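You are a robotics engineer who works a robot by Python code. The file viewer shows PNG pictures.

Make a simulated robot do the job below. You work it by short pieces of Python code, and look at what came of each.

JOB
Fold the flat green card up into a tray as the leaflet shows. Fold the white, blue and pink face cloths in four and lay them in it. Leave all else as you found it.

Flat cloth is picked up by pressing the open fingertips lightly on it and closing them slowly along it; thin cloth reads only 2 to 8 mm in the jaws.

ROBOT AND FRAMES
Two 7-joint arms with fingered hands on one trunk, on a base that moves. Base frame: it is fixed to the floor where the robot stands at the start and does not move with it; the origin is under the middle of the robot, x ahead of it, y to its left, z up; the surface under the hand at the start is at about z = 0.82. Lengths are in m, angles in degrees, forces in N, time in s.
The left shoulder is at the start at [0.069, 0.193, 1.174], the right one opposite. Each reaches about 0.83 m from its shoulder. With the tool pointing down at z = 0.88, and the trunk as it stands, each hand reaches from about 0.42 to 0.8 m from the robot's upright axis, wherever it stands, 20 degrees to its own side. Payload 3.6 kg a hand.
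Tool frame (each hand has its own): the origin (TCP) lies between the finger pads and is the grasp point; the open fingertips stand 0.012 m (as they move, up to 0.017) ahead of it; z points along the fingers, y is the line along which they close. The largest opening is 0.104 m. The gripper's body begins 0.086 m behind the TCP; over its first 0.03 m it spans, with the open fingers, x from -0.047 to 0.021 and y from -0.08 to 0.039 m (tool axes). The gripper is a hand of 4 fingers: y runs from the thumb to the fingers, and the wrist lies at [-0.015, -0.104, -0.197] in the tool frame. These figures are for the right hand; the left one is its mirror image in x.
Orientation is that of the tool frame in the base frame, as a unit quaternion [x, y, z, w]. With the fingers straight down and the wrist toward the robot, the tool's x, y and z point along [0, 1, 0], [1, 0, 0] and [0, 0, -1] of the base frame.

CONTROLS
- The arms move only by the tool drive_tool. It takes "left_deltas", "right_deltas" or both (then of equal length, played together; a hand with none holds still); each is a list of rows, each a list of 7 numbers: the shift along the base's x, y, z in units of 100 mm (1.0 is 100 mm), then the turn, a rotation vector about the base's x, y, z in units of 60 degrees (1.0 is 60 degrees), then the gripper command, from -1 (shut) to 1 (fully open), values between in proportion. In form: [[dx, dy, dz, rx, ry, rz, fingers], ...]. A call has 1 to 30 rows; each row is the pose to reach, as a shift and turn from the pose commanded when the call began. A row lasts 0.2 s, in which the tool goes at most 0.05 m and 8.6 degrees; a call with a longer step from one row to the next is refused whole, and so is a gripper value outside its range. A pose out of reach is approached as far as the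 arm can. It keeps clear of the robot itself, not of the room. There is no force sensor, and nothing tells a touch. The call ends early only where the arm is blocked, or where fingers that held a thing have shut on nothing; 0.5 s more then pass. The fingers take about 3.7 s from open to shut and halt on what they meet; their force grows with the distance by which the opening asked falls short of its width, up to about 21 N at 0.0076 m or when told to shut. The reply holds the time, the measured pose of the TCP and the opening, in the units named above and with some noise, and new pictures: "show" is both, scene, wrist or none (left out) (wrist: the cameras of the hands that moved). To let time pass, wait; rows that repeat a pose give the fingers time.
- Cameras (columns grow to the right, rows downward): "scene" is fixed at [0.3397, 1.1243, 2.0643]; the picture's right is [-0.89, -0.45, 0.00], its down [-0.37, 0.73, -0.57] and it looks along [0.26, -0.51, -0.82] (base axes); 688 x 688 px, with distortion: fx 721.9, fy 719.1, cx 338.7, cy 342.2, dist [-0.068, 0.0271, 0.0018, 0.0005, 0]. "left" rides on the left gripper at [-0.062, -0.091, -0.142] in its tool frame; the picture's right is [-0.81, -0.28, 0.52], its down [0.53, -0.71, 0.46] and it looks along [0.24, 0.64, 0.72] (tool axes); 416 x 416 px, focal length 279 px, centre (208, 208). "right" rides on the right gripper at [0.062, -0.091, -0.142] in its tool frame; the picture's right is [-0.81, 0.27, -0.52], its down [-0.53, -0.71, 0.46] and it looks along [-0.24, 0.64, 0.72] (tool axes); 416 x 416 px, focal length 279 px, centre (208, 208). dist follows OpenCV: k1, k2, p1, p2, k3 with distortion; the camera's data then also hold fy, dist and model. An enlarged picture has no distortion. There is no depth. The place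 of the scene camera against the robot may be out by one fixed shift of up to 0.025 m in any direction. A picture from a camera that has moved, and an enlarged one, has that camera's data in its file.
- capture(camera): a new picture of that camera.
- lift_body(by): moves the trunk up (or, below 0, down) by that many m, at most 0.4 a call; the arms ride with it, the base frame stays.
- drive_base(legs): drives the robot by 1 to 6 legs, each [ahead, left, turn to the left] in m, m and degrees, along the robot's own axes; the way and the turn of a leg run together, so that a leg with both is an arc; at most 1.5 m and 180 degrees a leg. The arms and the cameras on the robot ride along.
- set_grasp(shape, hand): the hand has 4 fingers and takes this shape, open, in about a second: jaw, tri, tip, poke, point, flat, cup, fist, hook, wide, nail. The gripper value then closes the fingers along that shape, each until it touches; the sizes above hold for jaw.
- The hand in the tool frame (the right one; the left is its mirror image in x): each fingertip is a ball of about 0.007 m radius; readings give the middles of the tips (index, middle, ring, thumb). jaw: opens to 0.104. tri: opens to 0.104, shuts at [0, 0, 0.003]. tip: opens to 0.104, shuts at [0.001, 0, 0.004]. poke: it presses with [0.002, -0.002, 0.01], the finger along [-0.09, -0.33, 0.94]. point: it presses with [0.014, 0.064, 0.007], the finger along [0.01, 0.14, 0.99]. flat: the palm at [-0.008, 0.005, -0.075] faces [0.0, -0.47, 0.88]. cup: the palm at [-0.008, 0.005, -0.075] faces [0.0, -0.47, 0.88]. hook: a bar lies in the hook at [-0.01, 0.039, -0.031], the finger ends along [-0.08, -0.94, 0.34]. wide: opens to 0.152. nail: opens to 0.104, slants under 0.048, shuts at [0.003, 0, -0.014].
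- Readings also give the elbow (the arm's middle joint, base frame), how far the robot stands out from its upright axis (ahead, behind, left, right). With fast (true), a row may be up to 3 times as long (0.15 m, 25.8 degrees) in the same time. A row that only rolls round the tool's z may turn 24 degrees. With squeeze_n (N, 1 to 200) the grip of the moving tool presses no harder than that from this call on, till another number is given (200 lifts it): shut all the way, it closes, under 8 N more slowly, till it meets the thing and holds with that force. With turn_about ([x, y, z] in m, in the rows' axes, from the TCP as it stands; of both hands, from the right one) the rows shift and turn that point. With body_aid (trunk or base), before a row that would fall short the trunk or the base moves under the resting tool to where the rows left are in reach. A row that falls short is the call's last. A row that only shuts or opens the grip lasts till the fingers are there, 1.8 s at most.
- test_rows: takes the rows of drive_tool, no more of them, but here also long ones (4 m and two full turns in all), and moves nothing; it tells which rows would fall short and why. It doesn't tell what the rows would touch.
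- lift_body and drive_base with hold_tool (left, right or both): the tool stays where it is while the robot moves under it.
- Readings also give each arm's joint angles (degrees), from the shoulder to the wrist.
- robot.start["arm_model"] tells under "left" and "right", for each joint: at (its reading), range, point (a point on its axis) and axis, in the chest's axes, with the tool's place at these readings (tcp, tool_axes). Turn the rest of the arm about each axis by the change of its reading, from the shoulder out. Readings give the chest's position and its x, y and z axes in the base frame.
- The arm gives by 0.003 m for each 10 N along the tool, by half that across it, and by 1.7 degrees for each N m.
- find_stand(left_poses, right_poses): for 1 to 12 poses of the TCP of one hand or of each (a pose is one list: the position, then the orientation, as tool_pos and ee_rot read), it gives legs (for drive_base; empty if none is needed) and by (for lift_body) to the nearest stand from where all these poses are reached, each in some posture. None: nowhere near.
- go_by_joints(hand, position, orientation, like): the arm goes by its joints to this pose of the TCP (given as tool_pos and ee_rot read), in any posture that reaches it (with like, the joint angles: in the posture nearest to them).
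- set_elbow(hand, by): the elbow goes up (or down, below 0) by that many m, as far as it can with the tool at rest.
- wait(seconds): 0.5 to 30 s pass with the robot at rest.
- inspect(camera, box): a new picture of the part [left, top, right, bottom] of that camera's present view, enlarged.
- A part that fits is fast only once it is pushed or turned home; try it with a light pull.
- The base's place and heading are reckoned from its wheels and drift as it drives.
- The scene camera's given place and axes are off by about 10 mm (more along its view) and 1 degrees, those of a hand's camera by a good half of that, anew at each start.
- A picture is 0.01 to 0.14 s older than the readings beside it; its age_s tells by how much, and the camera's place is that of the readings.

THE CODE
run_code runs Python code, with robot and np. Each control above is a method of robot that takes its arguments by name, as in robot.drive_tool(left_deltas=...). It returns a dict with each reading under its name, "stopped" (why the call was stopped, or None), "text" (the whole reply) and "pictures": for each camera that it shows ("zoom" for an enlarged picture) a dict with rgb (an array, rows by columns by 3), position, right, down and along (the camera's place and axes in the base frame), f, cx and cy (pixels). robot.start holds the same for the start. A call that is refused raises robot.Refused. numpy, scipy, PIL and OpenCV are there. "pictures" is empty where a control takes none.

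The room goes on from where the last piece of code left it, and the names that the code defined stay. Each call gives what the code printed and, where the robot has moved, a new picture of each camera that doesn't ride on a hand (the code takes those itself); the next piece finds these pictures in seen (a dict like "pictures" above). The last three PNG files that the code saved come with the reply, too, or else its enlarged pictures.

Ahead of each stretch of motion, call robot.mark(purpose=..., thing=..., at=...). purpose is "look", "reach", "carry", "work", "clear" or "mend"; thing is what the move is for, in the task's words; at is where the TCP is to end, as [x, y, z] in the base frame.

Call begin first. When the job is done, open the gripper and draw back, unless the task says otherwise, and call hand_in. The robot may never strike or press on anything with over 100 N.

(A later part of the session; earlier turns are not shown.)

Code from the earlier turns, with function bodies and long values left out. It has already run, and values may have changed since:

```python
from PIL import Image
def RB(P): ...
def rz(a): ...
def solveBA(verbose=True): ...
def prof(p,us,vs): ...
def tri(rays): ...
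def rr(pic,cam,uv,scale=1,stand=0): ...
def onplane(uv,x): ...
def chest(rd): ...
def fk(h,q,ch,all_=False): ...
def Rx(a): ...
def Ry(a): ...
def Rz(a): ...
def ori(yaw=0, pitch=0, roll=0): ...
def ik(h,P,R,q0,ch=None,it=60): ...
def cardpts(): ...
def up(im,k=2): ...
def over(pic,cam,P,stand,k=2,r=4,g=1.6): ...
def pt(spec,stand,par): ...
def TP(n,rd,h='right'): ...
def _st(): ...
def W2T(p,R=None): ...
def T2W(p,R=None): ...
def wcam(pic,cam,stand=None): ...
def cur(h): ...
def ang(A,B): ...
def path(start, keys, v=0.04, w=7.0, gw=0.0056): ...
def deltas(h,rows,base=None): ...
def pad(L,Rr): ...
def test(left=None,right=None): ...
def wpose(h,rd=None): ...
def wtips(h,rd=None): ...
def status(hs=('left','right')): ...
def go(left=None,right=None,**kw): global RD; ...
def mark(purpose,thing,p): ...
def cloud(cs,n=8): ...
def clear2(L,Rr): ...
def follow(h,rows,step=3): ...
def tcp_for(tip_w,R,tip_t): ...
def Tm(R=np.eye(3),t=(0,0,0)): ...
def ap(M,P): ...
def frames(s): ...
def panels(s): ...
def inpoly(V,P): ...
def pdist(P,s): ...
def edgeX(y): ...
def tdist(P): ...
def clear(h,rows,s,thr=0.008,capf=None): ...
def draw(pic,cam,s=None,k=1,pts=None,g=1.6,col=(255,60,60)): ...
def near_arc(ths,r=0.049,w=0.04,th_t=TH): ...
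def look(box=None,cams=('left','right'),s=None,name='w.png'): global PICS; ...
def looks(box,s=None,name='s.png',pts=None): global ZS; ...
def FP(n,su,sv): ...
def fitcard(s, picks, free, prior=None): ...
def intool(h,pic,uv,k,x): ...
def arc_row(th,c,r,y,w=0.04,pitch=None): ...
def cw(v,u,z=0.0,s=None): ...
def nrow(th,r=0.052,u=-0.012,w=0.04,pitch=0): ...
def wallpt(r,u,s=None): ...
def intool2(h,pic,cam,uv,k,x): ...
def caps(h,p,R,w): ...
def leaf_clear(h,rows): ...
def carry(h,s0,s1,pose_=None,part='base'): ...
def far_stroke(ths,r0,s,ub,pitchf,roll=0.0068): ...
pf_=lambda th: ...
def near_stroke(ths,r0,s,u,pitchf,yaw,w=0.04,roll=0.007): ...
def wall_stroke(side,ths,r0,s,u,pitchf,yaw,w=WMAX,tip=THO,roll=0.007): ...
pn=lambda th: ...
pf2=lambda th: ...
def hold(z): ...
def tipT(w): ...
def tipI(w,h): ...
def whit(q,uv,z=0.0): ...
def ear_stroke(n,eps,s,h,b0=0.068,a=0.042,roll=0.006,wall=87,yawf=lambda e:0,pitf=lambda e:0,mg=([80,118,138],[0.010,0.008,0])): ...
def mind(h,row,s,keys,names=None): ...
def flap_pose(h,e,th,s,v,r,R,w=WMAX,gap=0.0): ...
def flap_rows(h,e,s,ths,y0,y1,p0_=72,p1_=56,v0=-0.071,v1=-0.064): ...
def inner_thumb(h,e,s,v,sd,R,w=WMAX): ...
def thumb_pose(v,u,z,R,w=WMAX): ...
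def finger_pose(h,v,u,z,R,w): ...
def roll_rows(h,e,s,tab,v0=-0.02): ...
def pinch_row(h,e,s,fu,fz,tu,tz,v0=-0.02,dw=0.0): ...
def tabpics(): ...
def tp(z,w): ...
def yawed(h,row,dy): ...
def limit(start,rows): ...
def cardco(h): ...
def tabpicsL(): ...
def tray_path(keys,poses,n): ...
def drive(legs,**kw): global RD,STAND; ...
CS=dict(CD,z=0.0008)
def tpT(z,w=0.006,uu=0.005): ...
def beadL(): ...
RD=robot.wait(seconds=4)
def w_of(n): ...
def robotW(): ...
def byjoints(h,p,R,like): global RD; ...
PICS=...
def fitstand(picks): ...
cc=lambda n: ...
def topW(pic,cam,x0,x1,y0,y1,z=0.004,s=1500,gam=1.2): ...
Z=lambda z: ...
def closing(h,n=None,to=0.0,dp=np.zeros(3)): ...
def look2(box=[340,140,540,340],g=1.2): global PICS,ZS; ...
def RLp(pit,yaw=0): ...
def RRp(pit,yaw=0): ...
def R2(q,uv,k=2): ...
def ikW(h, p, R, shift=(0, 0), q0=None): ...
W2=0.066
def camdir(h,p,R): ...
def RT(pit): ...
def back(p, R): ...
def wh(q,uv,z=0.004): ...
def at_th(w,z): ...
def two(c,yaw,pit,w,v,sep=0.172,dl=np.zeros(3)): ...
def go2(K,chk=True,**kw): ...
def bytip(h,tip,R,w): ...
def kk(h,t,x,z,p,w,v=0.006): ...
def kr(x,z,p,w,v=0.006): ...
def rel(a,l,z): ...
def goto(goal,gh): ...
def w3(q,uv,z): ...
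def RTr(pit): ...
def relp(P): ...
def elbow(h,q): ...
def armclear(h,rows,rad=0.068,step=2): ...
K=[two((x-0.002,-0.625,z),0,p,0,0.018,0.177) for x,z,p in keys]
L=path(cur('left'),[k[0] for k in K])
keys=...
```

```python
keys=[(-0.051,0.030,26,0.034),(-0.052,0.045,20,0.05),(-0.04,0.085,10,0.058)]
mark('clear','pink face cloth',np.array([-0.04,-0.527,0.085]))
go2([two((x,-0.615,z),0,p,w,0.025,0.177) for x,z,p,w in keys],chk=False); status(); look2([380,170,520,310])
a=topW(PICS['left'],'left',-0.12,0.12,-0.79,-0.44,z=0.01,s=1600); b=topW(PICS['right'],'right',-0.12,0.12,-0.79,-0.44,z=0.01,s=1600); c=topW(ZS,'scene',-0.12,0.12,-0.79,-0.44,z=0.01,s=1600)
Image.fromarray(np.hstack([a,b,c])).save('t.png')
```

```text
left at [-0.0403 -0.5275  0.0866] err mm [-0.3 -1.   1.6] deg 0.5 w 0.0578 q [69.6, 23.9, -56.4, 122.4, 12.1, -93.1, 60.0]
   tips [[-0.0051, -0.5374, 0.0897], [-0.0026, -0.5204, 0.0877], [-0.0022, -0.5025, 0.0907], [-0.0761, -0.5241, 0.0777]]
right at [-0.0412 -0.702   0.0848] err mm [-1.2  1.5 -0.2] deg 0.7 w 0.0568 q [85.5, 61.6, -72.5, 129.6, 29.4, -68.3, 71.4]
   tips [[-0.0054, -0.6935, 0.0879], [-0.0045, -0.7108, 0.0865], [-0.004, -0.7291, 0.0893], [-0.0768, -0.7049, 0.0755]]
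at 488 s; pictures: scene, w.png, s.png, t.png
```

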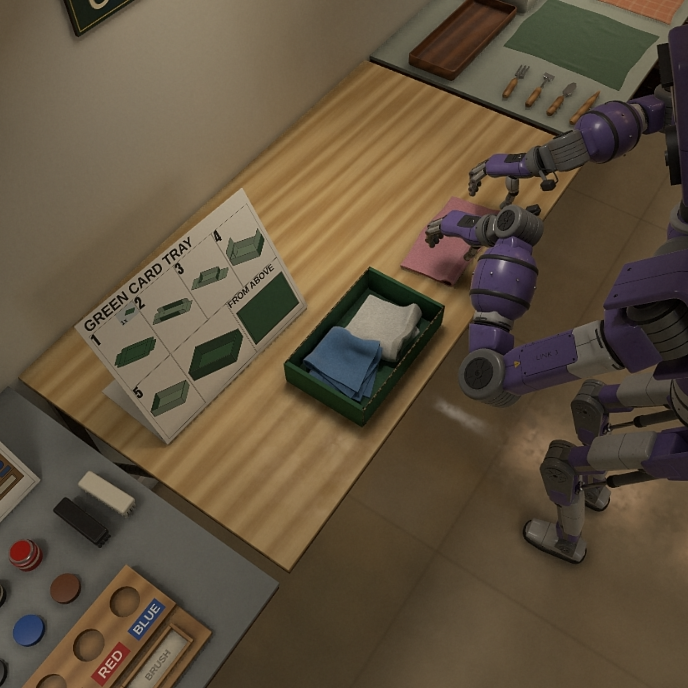

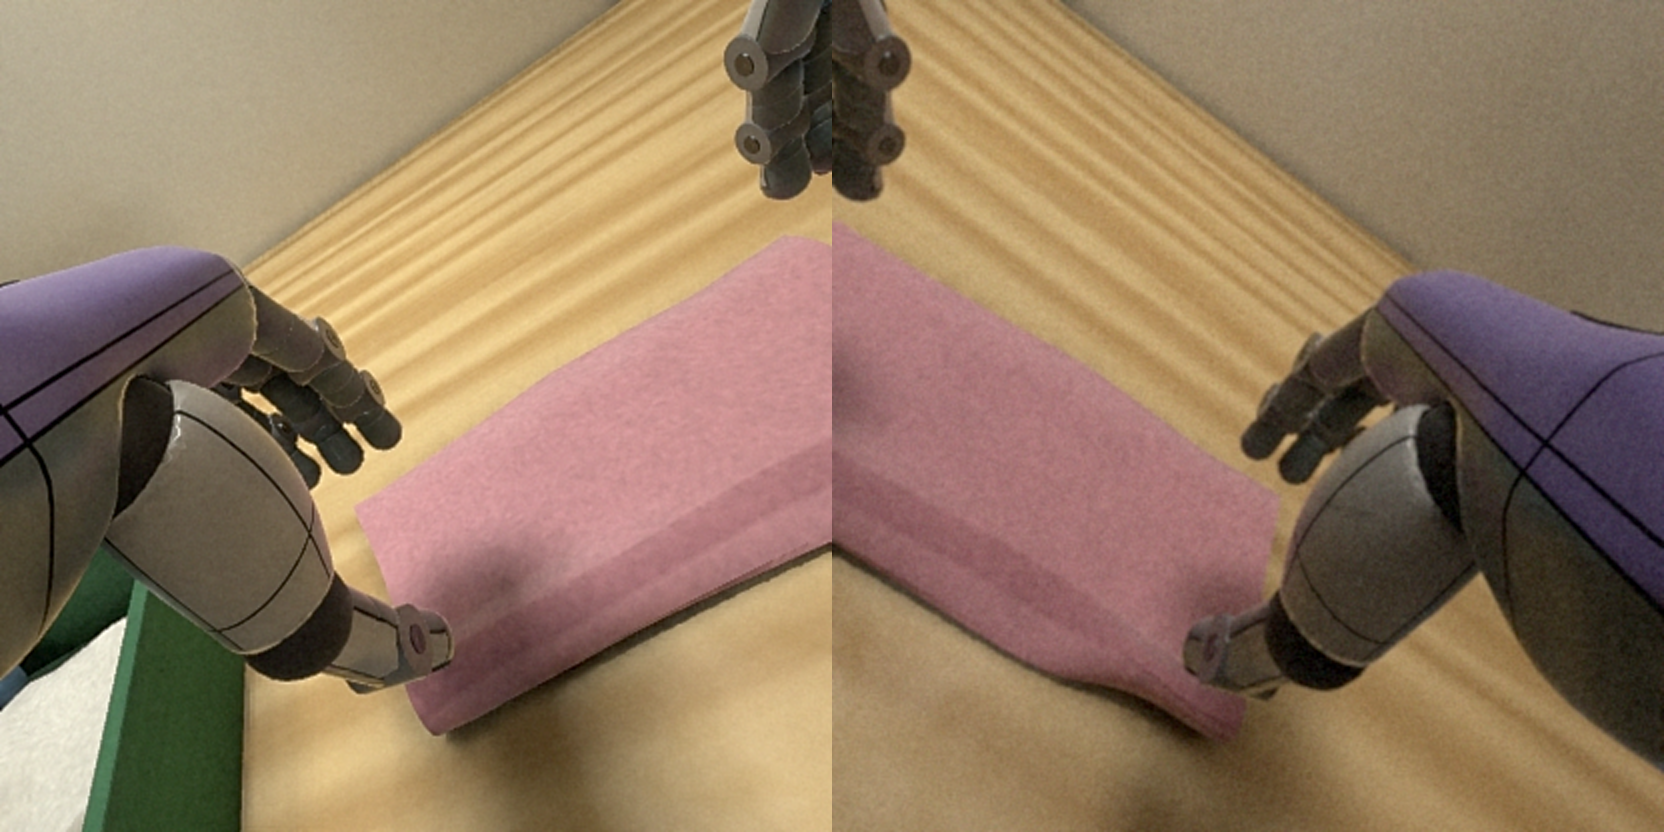

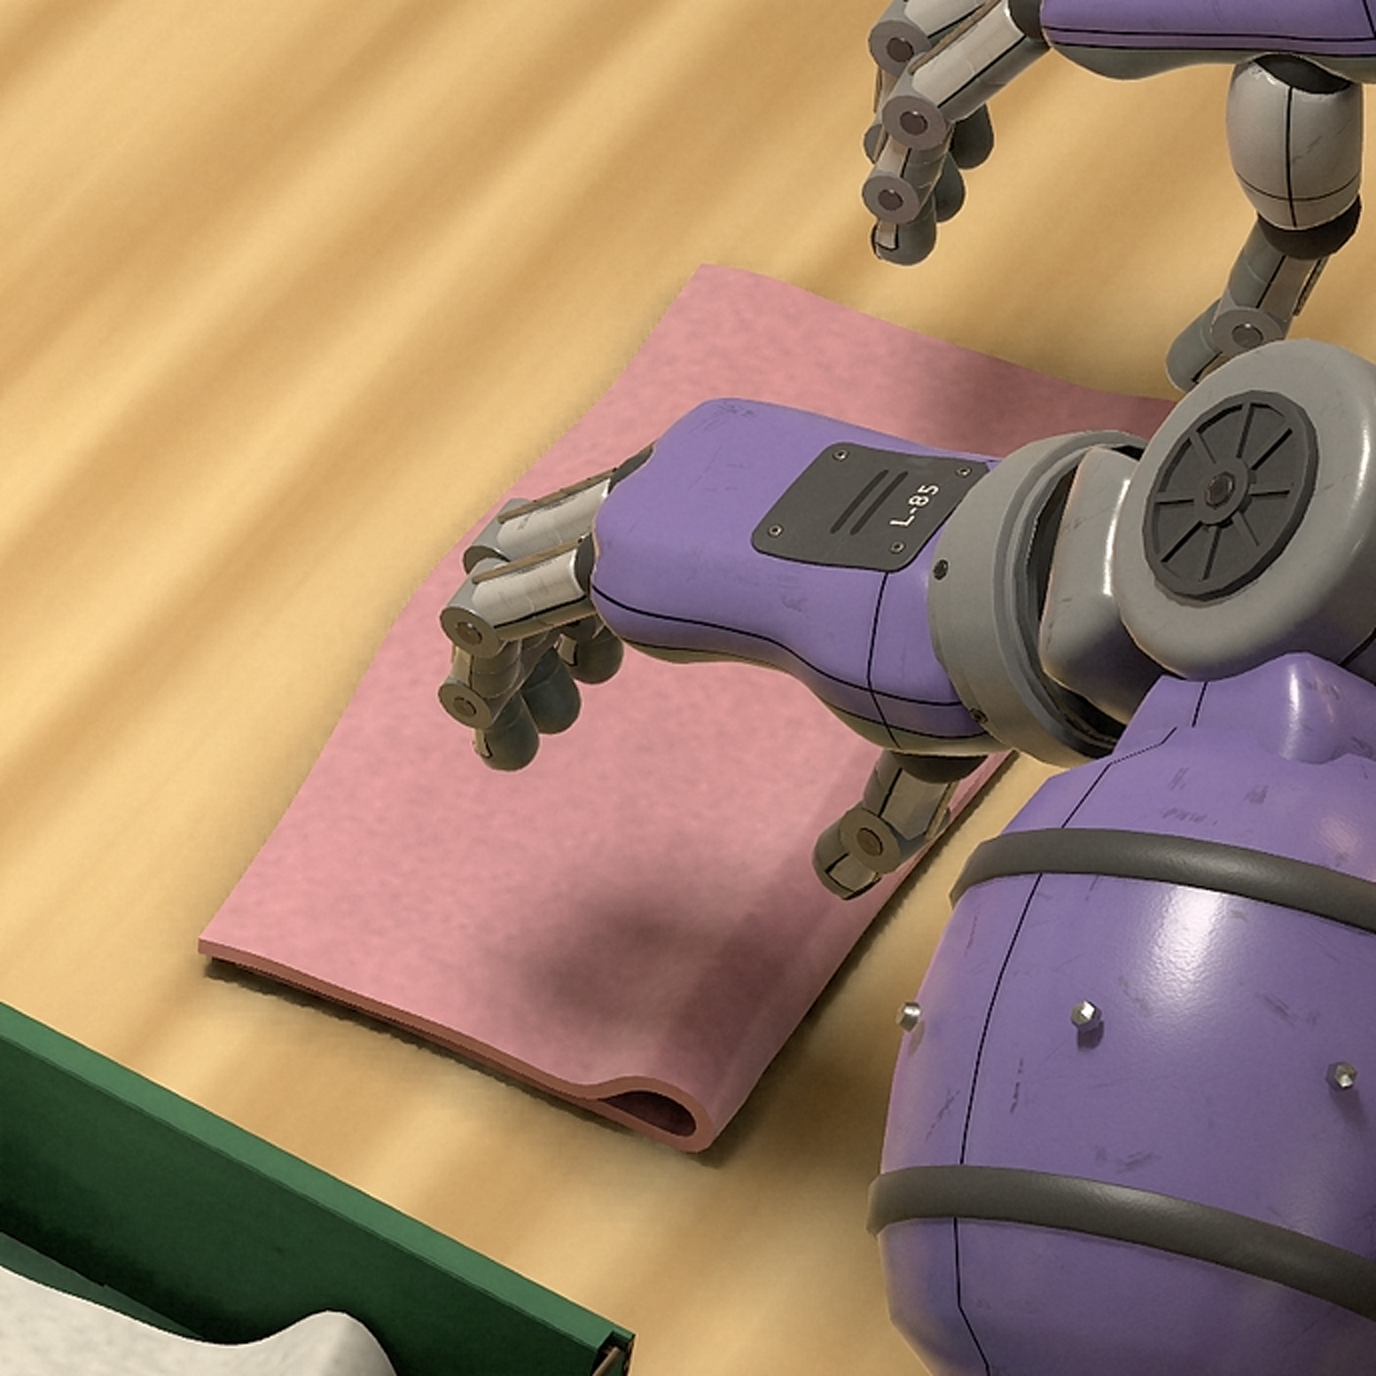

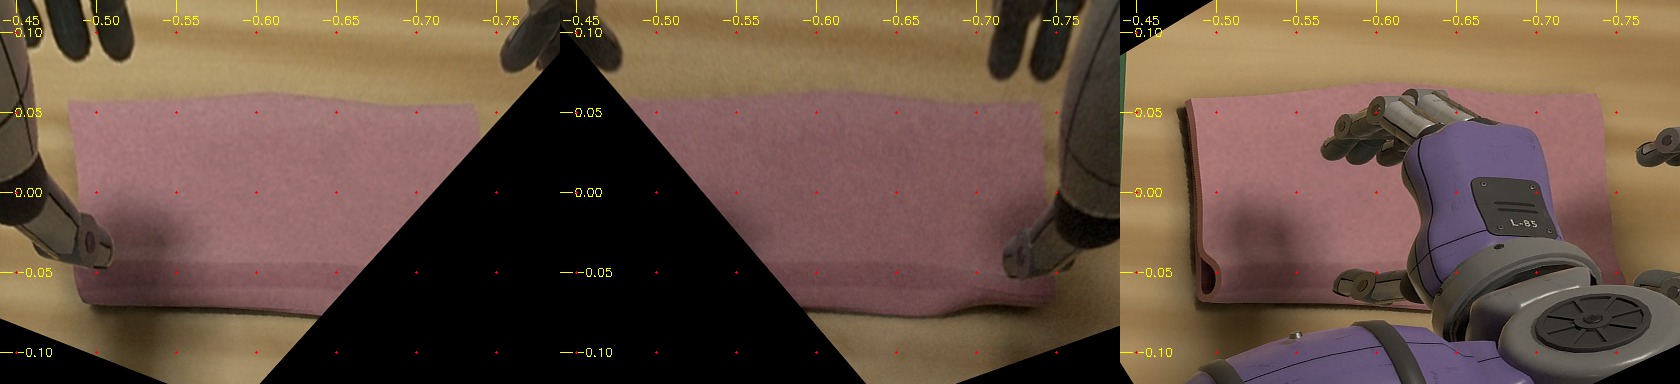

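```python
G2=np.array([-0.008,-0.627,0.0]); R2L=ori(-90,0.7,-4)
L=path(cur('left'),[(np.array([-0.025,-0.578,0.092]),ori(-55,4,-4),0.062),(G2+Z(0.05),R2L,W2),(G2+Z(0.025),R2L,W2,0.02),(G2+Z(0.0135),R2L,W2,0.007)])
Rr=path(cur('right'),[(np.array([-0.05,-0.78,0.125]),ori(5,13,4),0.058),(np.array([-0.06,-0.84,0.15]),ori(20,15,3),0.058)],v=0.03)
clear2(L,Rr); clear('left',L,CS,0.03); follow('left',L,5); test(L,Rr)
mark('reach','pink face cloth',G2+Z(0.0135))
go(L,Rr); status()
mark('work','pink face cloth',G2+Z(0.0135))
go(closing('left',to=0.03),squeeze_n=12); status(); look2([380,170,520,310])
a=topW(PICS['left'],'left',-0.12,0.12,-0.79,-0.44,z=0.01,s=1600); b=topW(PICS['right'],'right',-0.12,0.12,-0.79,-0.44,z=0.01,s=1600); c=topW(ZS,'scene',-0.12,0.12,-0.79,-0.44,z=0.01,s=1600)
Image.fromarray(np.hstack([a,b,c])).save('t.png')
```

```text
hand-hand clearance (0.077, 0, 'cam', 'cam')
left near: {'table': (0.0017, 16, 'mid2')}
   0 [ 72.  26. -58. 121.  17. -90.  59.] 0.0 23
   5 [ 87.  31. -67. 110.  48. -66.  33.] 0.0 34
   10 [ 94.  19. -69.  82.  83. -63. -21.] 0.0 42
   15 [ 91.   9. -69.  64.  88. -66. -45.] 0.0 32
   16 [ 90.   9. -69.  63.  87. -66. -46.] 0.0 32
test 17 rows: every row is in reach
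left fingertips at the last pose, as now bent (base frame): [[0.622, -0.037, 0.834], [0.639, -0.039, 0.832], [0.656, -0.04, 0.835], [0.636, 0.035, 0.833]]
right fingertips at the last pose, as now bent (base frame): [[0.59, -0.192, 0.977], [0.594, -0.208, 0.976], [0.597, -0.225, 0.979], [0.523, -0.215, 0.959]]
left at [-0.0084 -0.6278  0.0162] err mm [-0.4 -0.8  2.7] deg 0.5 w 0.0663 q [85.8, 6.7, -59.1, 63.3, 79.8, -71.7, -46.2]
   tips [[-0.0144, -0.6683, 0.0141], [0.0022, -0.6679, 0.0121], [0.0188, -0.6681, 0.0143], [-0.0077, -0.5868, 0.0138]]
right at [-0.0614 -0.8384  0.1499] err mm [-1.4  1.6 -0.1] deg 0.5 w 0.0568 q [86.2, 92.1, -66.7, 123.4, 73.4, -31.9, 20.1]
   tips [[-0.03, -0.82, 0.1561], [-0.024, -0.8364, 0.1548], [-0.0185, -0.8538, 0.1577], [-0.0938, -0.8512, 0.1375]]
left at [-0.0085 -0.6279  0.0159] err mm [-0.5 -0.9  2.4] deg 0.5 w 0.0238 q [85.8, 6.7, -59.1, 63.4, 79.8, -71.6, -46.2]
   tips [[-0.0149, -0.6457, 0.0131], [0.0024, -0.6476, 0.0118], [0.0188, -0.6459, 0.014], [-0.0094, -0.6164, 0.0146]]
right at [-0.0614 -0.8385  0.1499] err mm [-1.4  1.5 -0.1] deg 0.5 w 0.0568 q [86.3, 92.1, -66.7, 123.4, 73.4, -31.9, 20.1]
   tips [[-0.03, -0.8201, 0.1561], [-0.024, -0.8365, 0.1548], [-0.0184, -0.8539, 0.1577], [-0.0938, -0.8513, 0.1375]]
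at 496 s; pictures: scene, w.png, s.png, t.png
```

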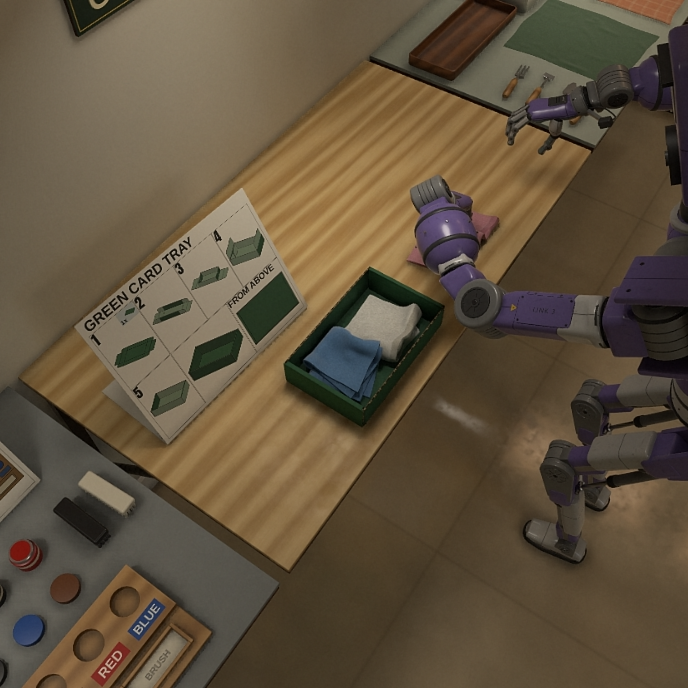

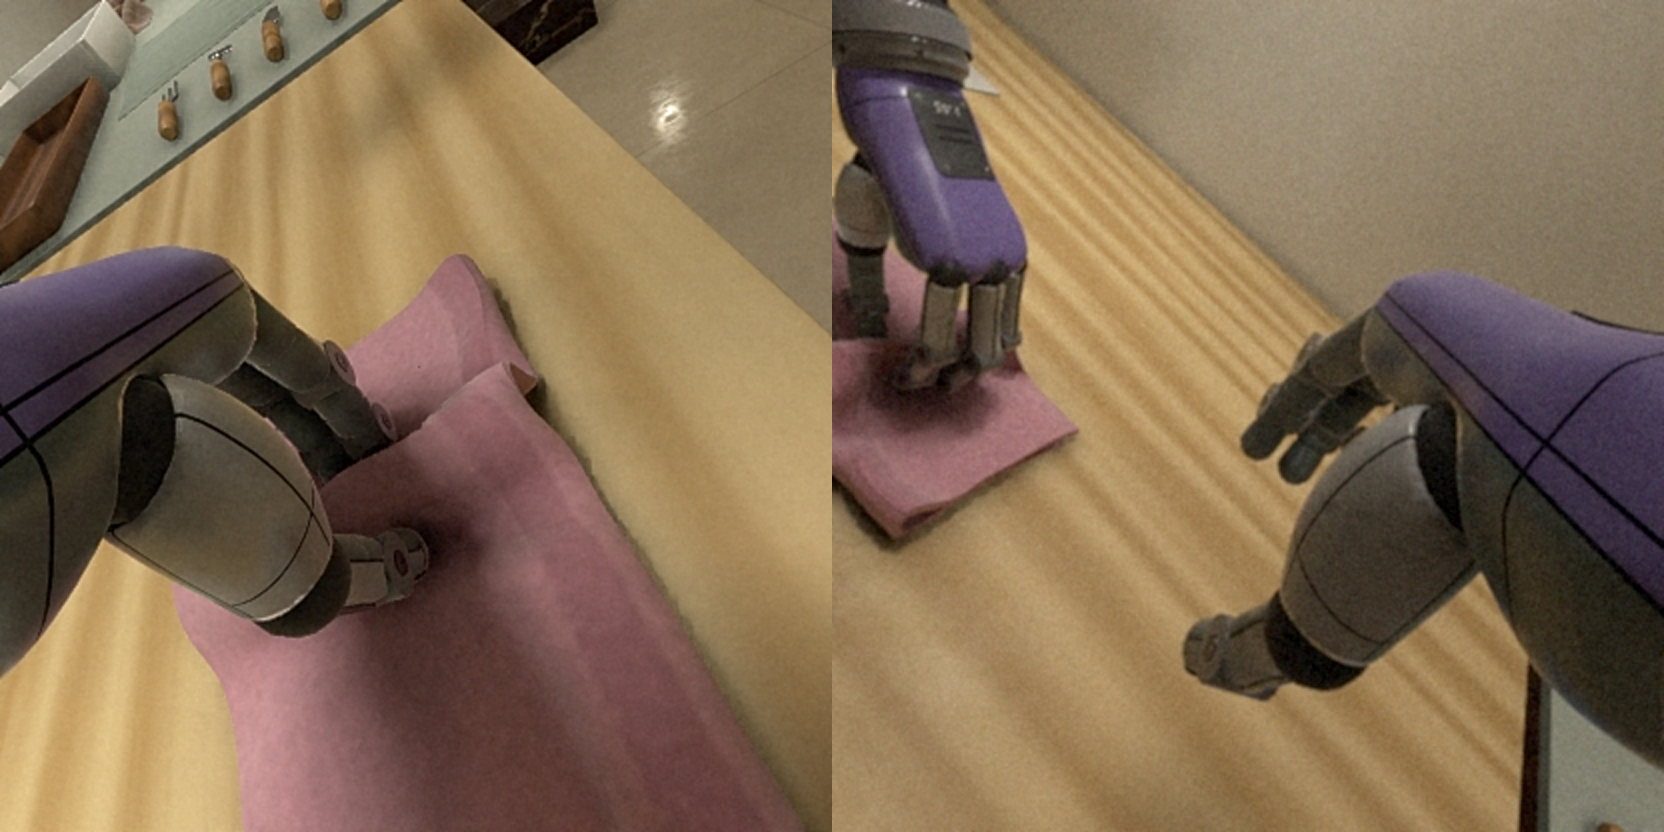

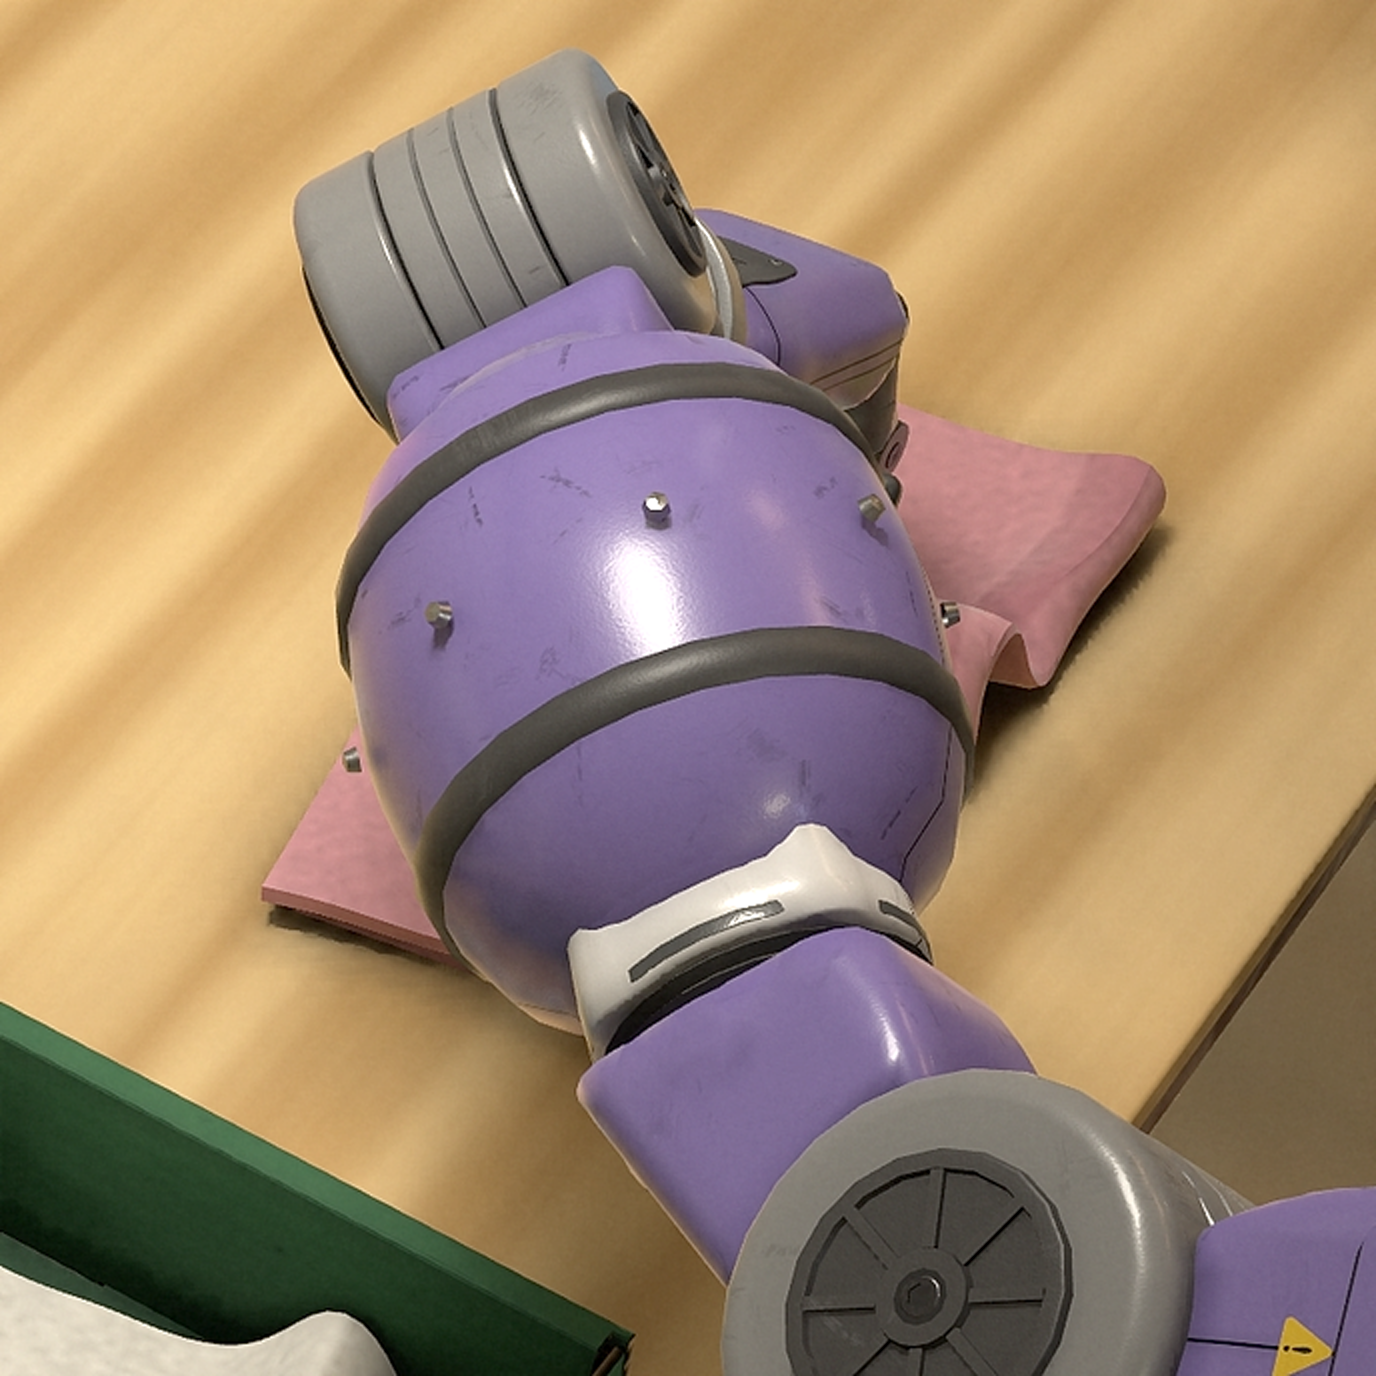

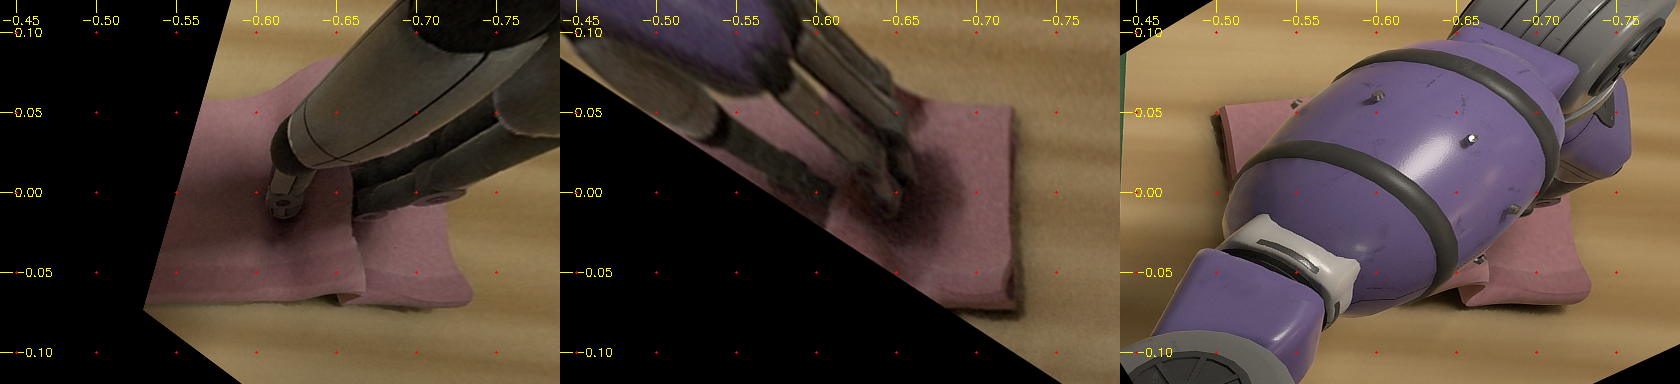

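```python
status()
print(G2, cur('left'))
look2([180,140,520,480])
```

```text
left at [-0.0085 -0.6279  0.0159] err mm [-0.5 -0.9  2.4] deg 0.5 w 0.0238 q [85.8, 6.7, -59.1, 63.4, 79.8, -71.6, -46.2]
   tips [[-0.0149, -0.6457, 0.0131], [0.0024, -0.6476, 0.0118], [0.0188, -0.6459, 0.014], [-0.0094, -0.6164, 0.0146]]
right at [-0.0614 -0.8385  0.1499] err mm [-1.4  1.5 -0.1] deg 0.5 w 0.0568 q [86.3, 92.1, -66.7, 123.4, 73.4, -31.9, 20.1]
   tips [[-0.03, -0.8201, 0.1561], [-0.024, -0.8365, 0.1548], [-0.0184, -0.8539, 0.1577], [-0.0938, -0.8513, 0.1375]]
[-0.008 -0.627  0.   ] (array([-0.008 , -0.627 ,  0.0135]), array([[ 0.99756405,  0.        , -0.06975647],
       [-0.00085221, -0.99992537, -0.01218724],
       [-0.06975127,  0.012217  , -0.9974896 ]]), np.float64(0.03))
at 496 s; pictures: w.png, s.png
```

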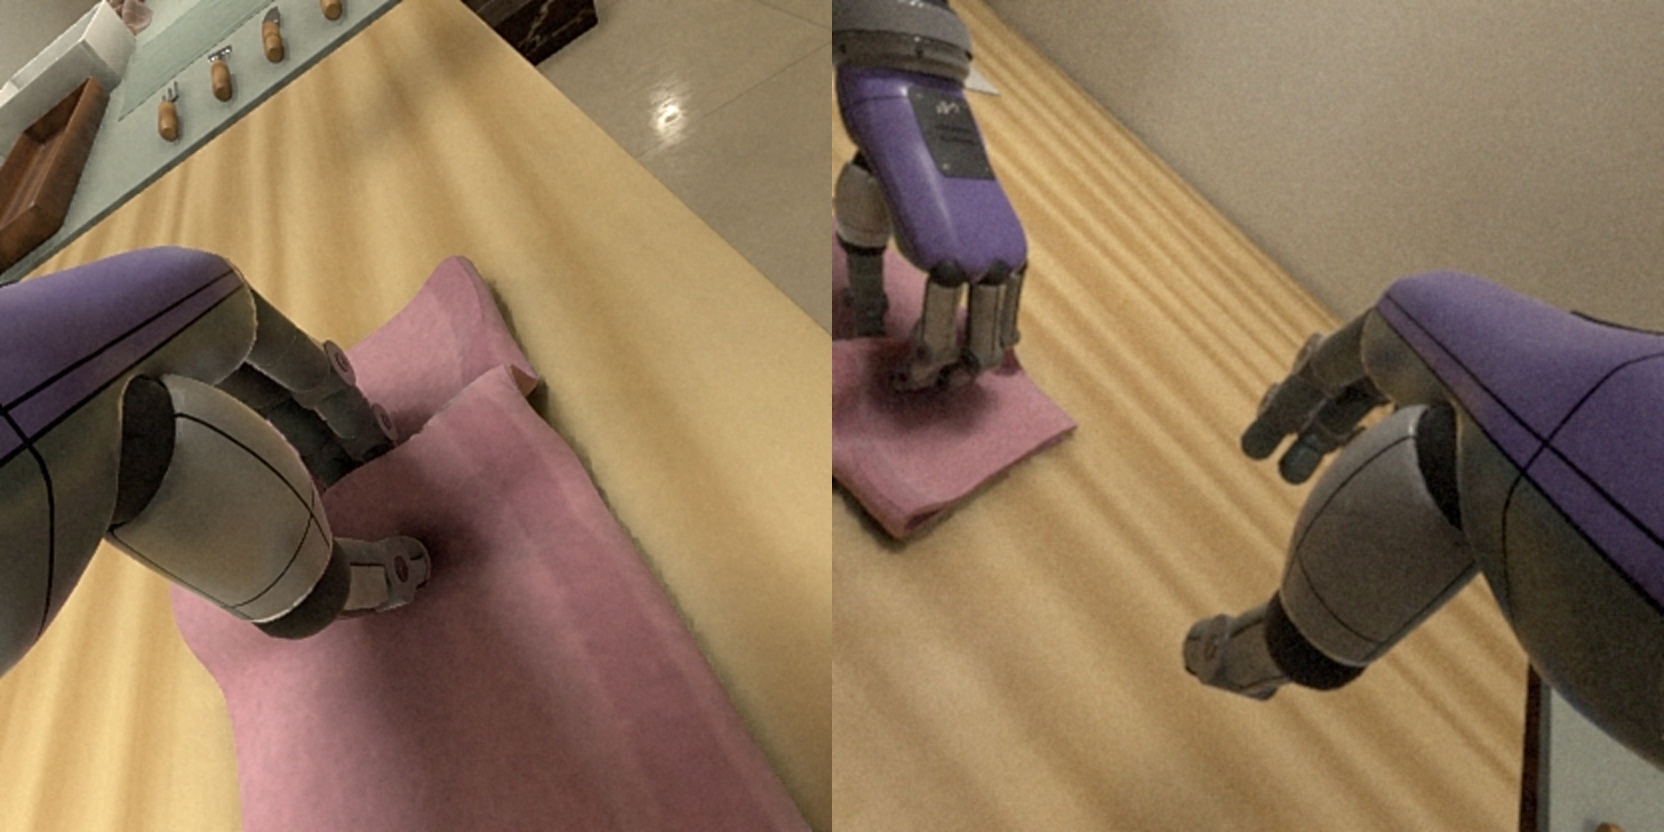

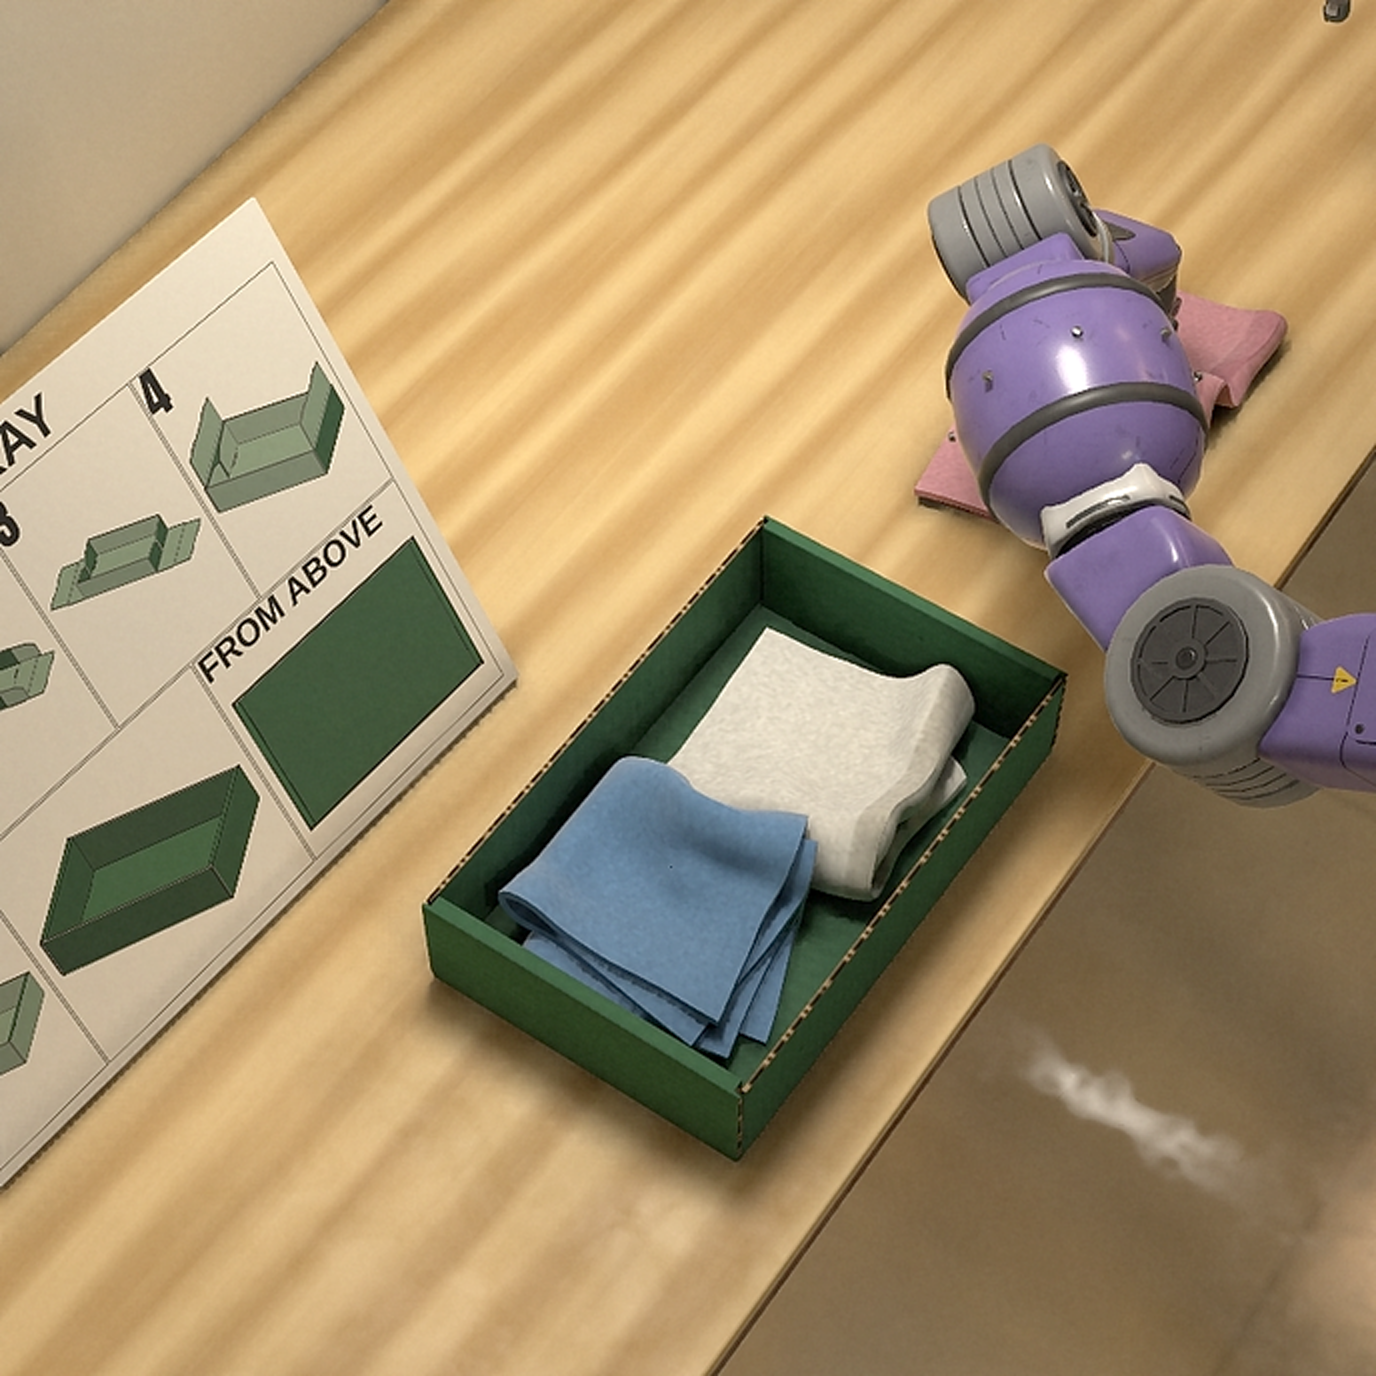

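```python
go(closing('left',to=0.0),squeeze_n=12)
status(('left',))
look2([340,140,540,340])
```

```text
left at [-0.0086 -0.6279  0.0161] err mm [-0.6 -0.9  2.6] deg 0.5 w 0.0145 q [85.8, 6.7, -59.1, 63.4, 79.8, -71.6, -46.2]
   tips [[-0.0148, -0.6419, 0.0124], [0.0021, -0.6423, 0.0129], [0.0192, -0.6391, 0.0131], [-0.0088, -0.6185, 0.0132]]
at 498 s; pictures: scene, w.png, s.png
```

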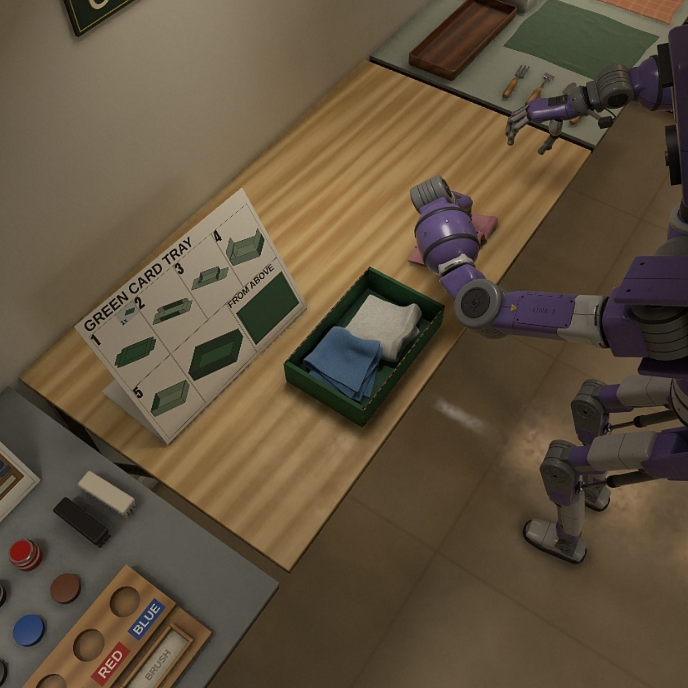

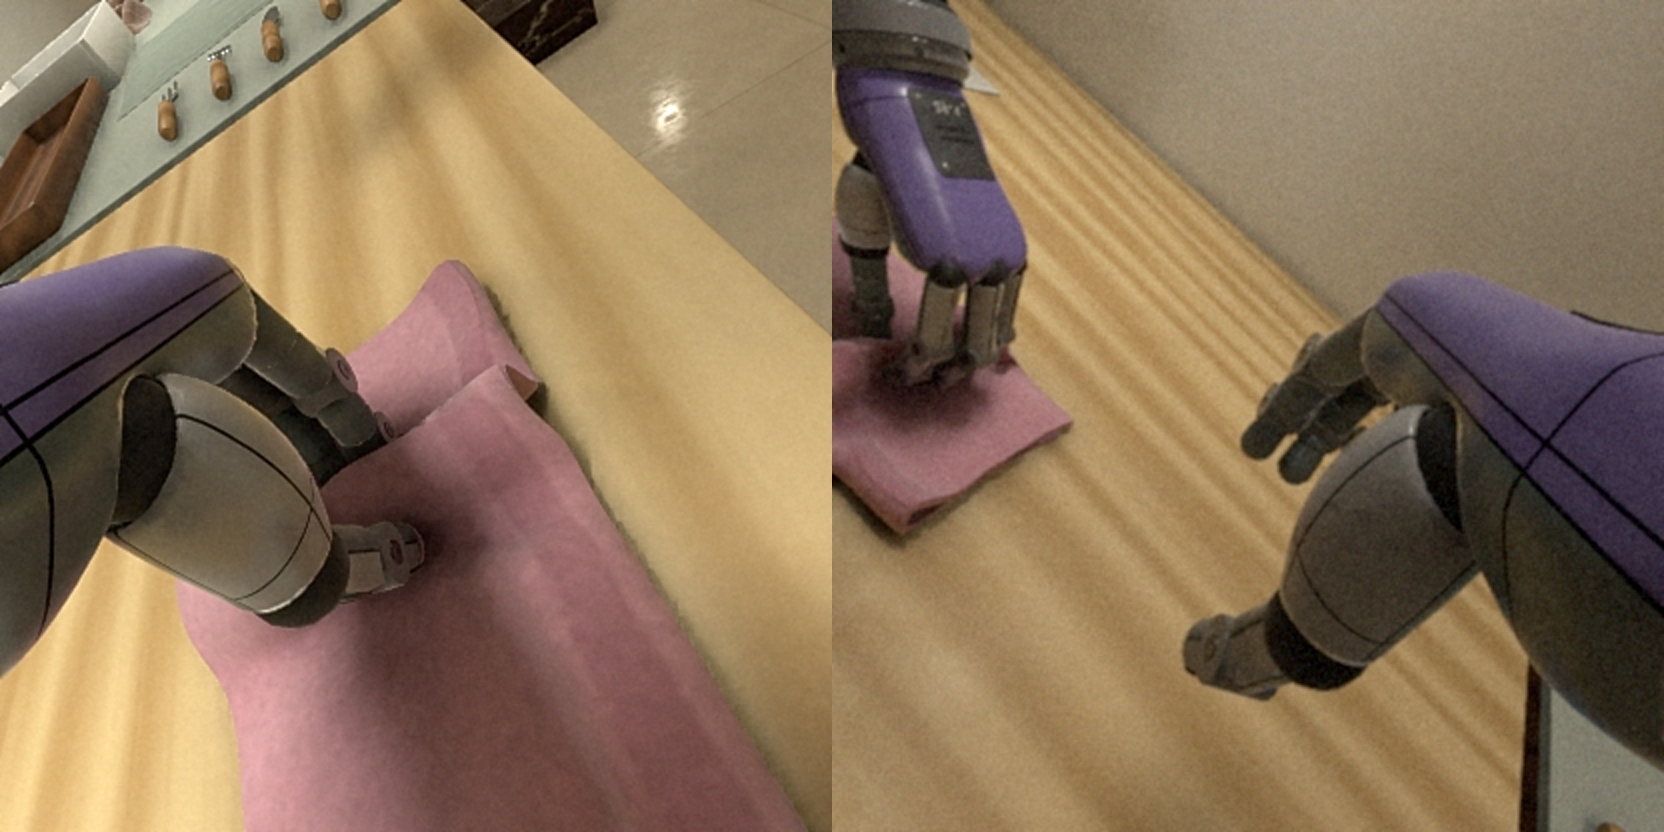

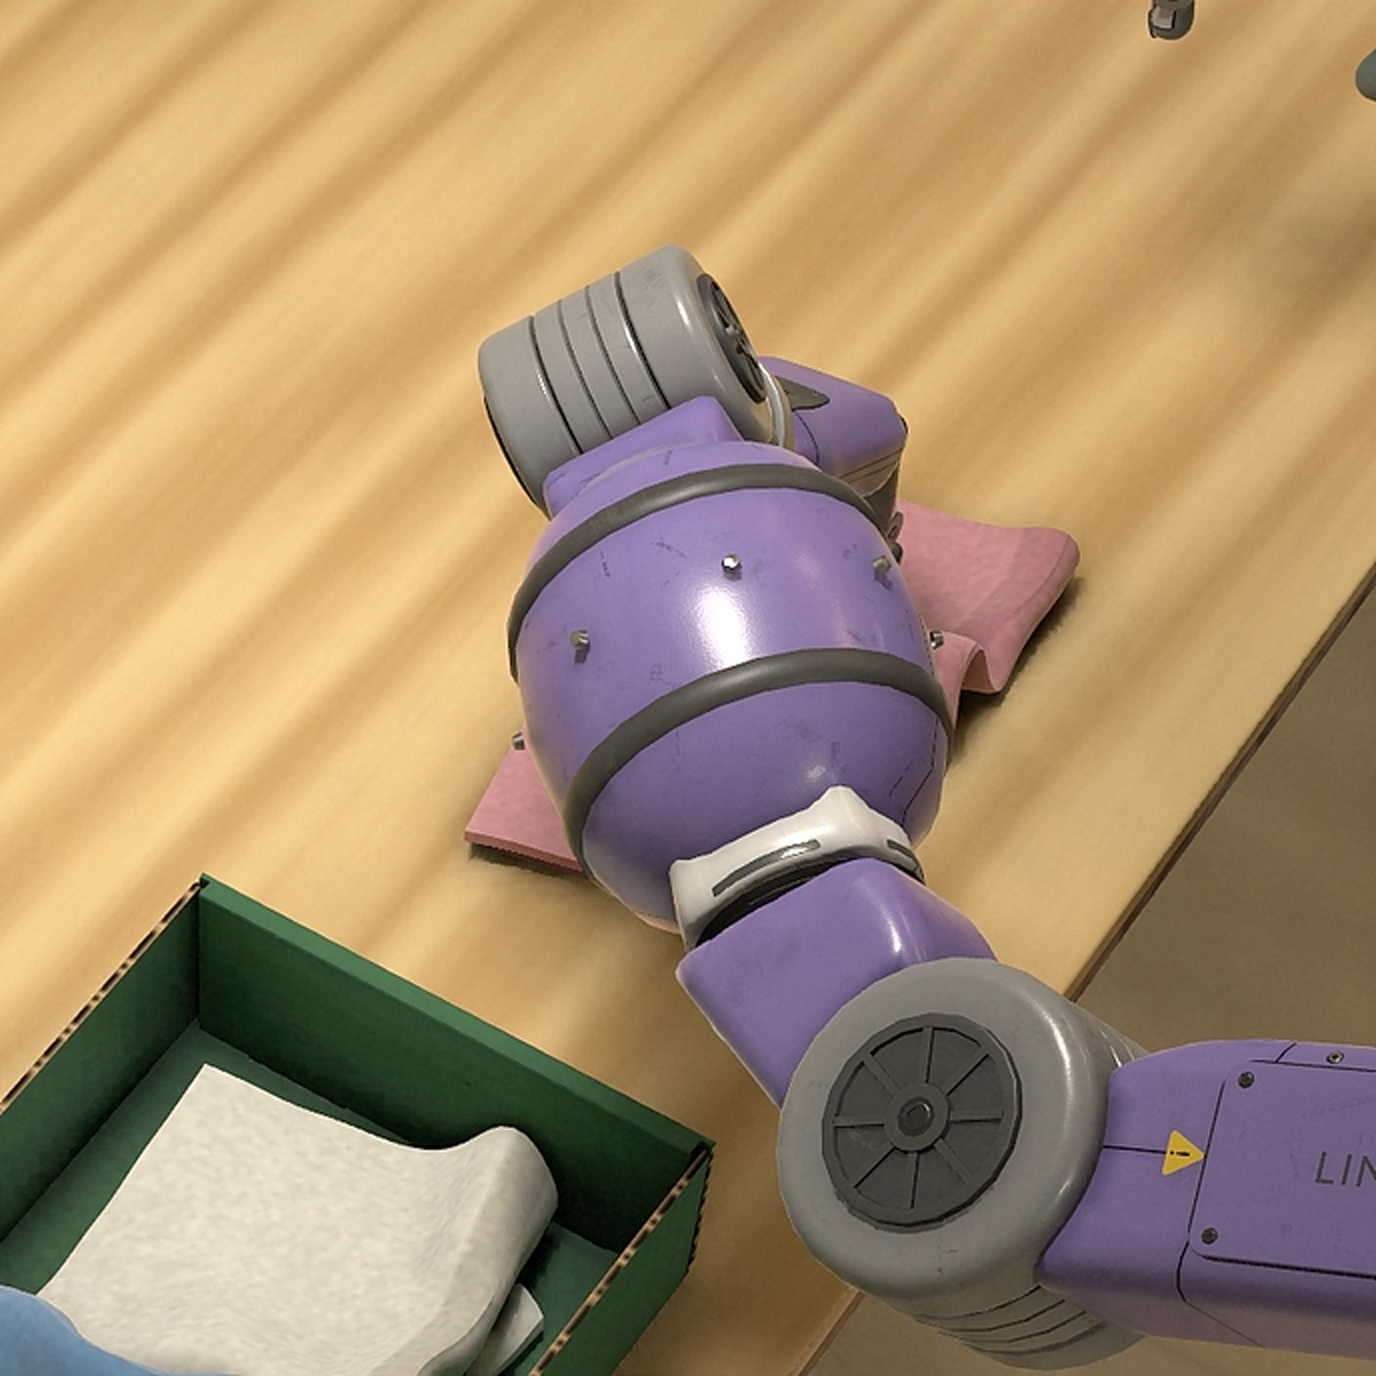

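```python
mark('carry','pink face cloth',np.array([0.013,-0.28,0.055]))
rows=path(cur('left'),[(G2+Z(0.06),R2L,0.0,0.012),(np.array([-0.002,-0.60,0.135]),RT(1),0.0,0.02),(np.array([0.008,-0.54,0.162]),RT(2),0.0,0.025),(np.array([0.013,-0.485,0.162]),RT(3),0.0,0.022)])
print(len(rows)); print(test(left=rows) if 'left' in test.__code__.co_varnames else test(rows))
go(rows)
status(('left',))
look2([300,140,520,360])
```

```text
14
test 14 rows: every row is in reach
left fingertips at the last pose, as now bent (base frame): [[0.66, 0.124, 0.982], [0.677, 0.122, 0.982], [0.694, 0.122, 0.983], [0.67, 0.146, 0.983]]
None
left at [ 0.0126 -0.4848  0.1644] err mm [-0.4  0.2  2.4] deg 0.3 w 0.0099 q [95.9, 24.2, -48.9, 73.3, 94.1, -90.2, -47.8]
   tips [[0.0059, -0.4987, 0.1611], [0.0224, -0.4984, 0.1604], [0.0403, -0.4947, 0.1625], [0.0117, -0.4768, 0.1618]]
at 502 s; pictures: scene, w.png, s.png
```

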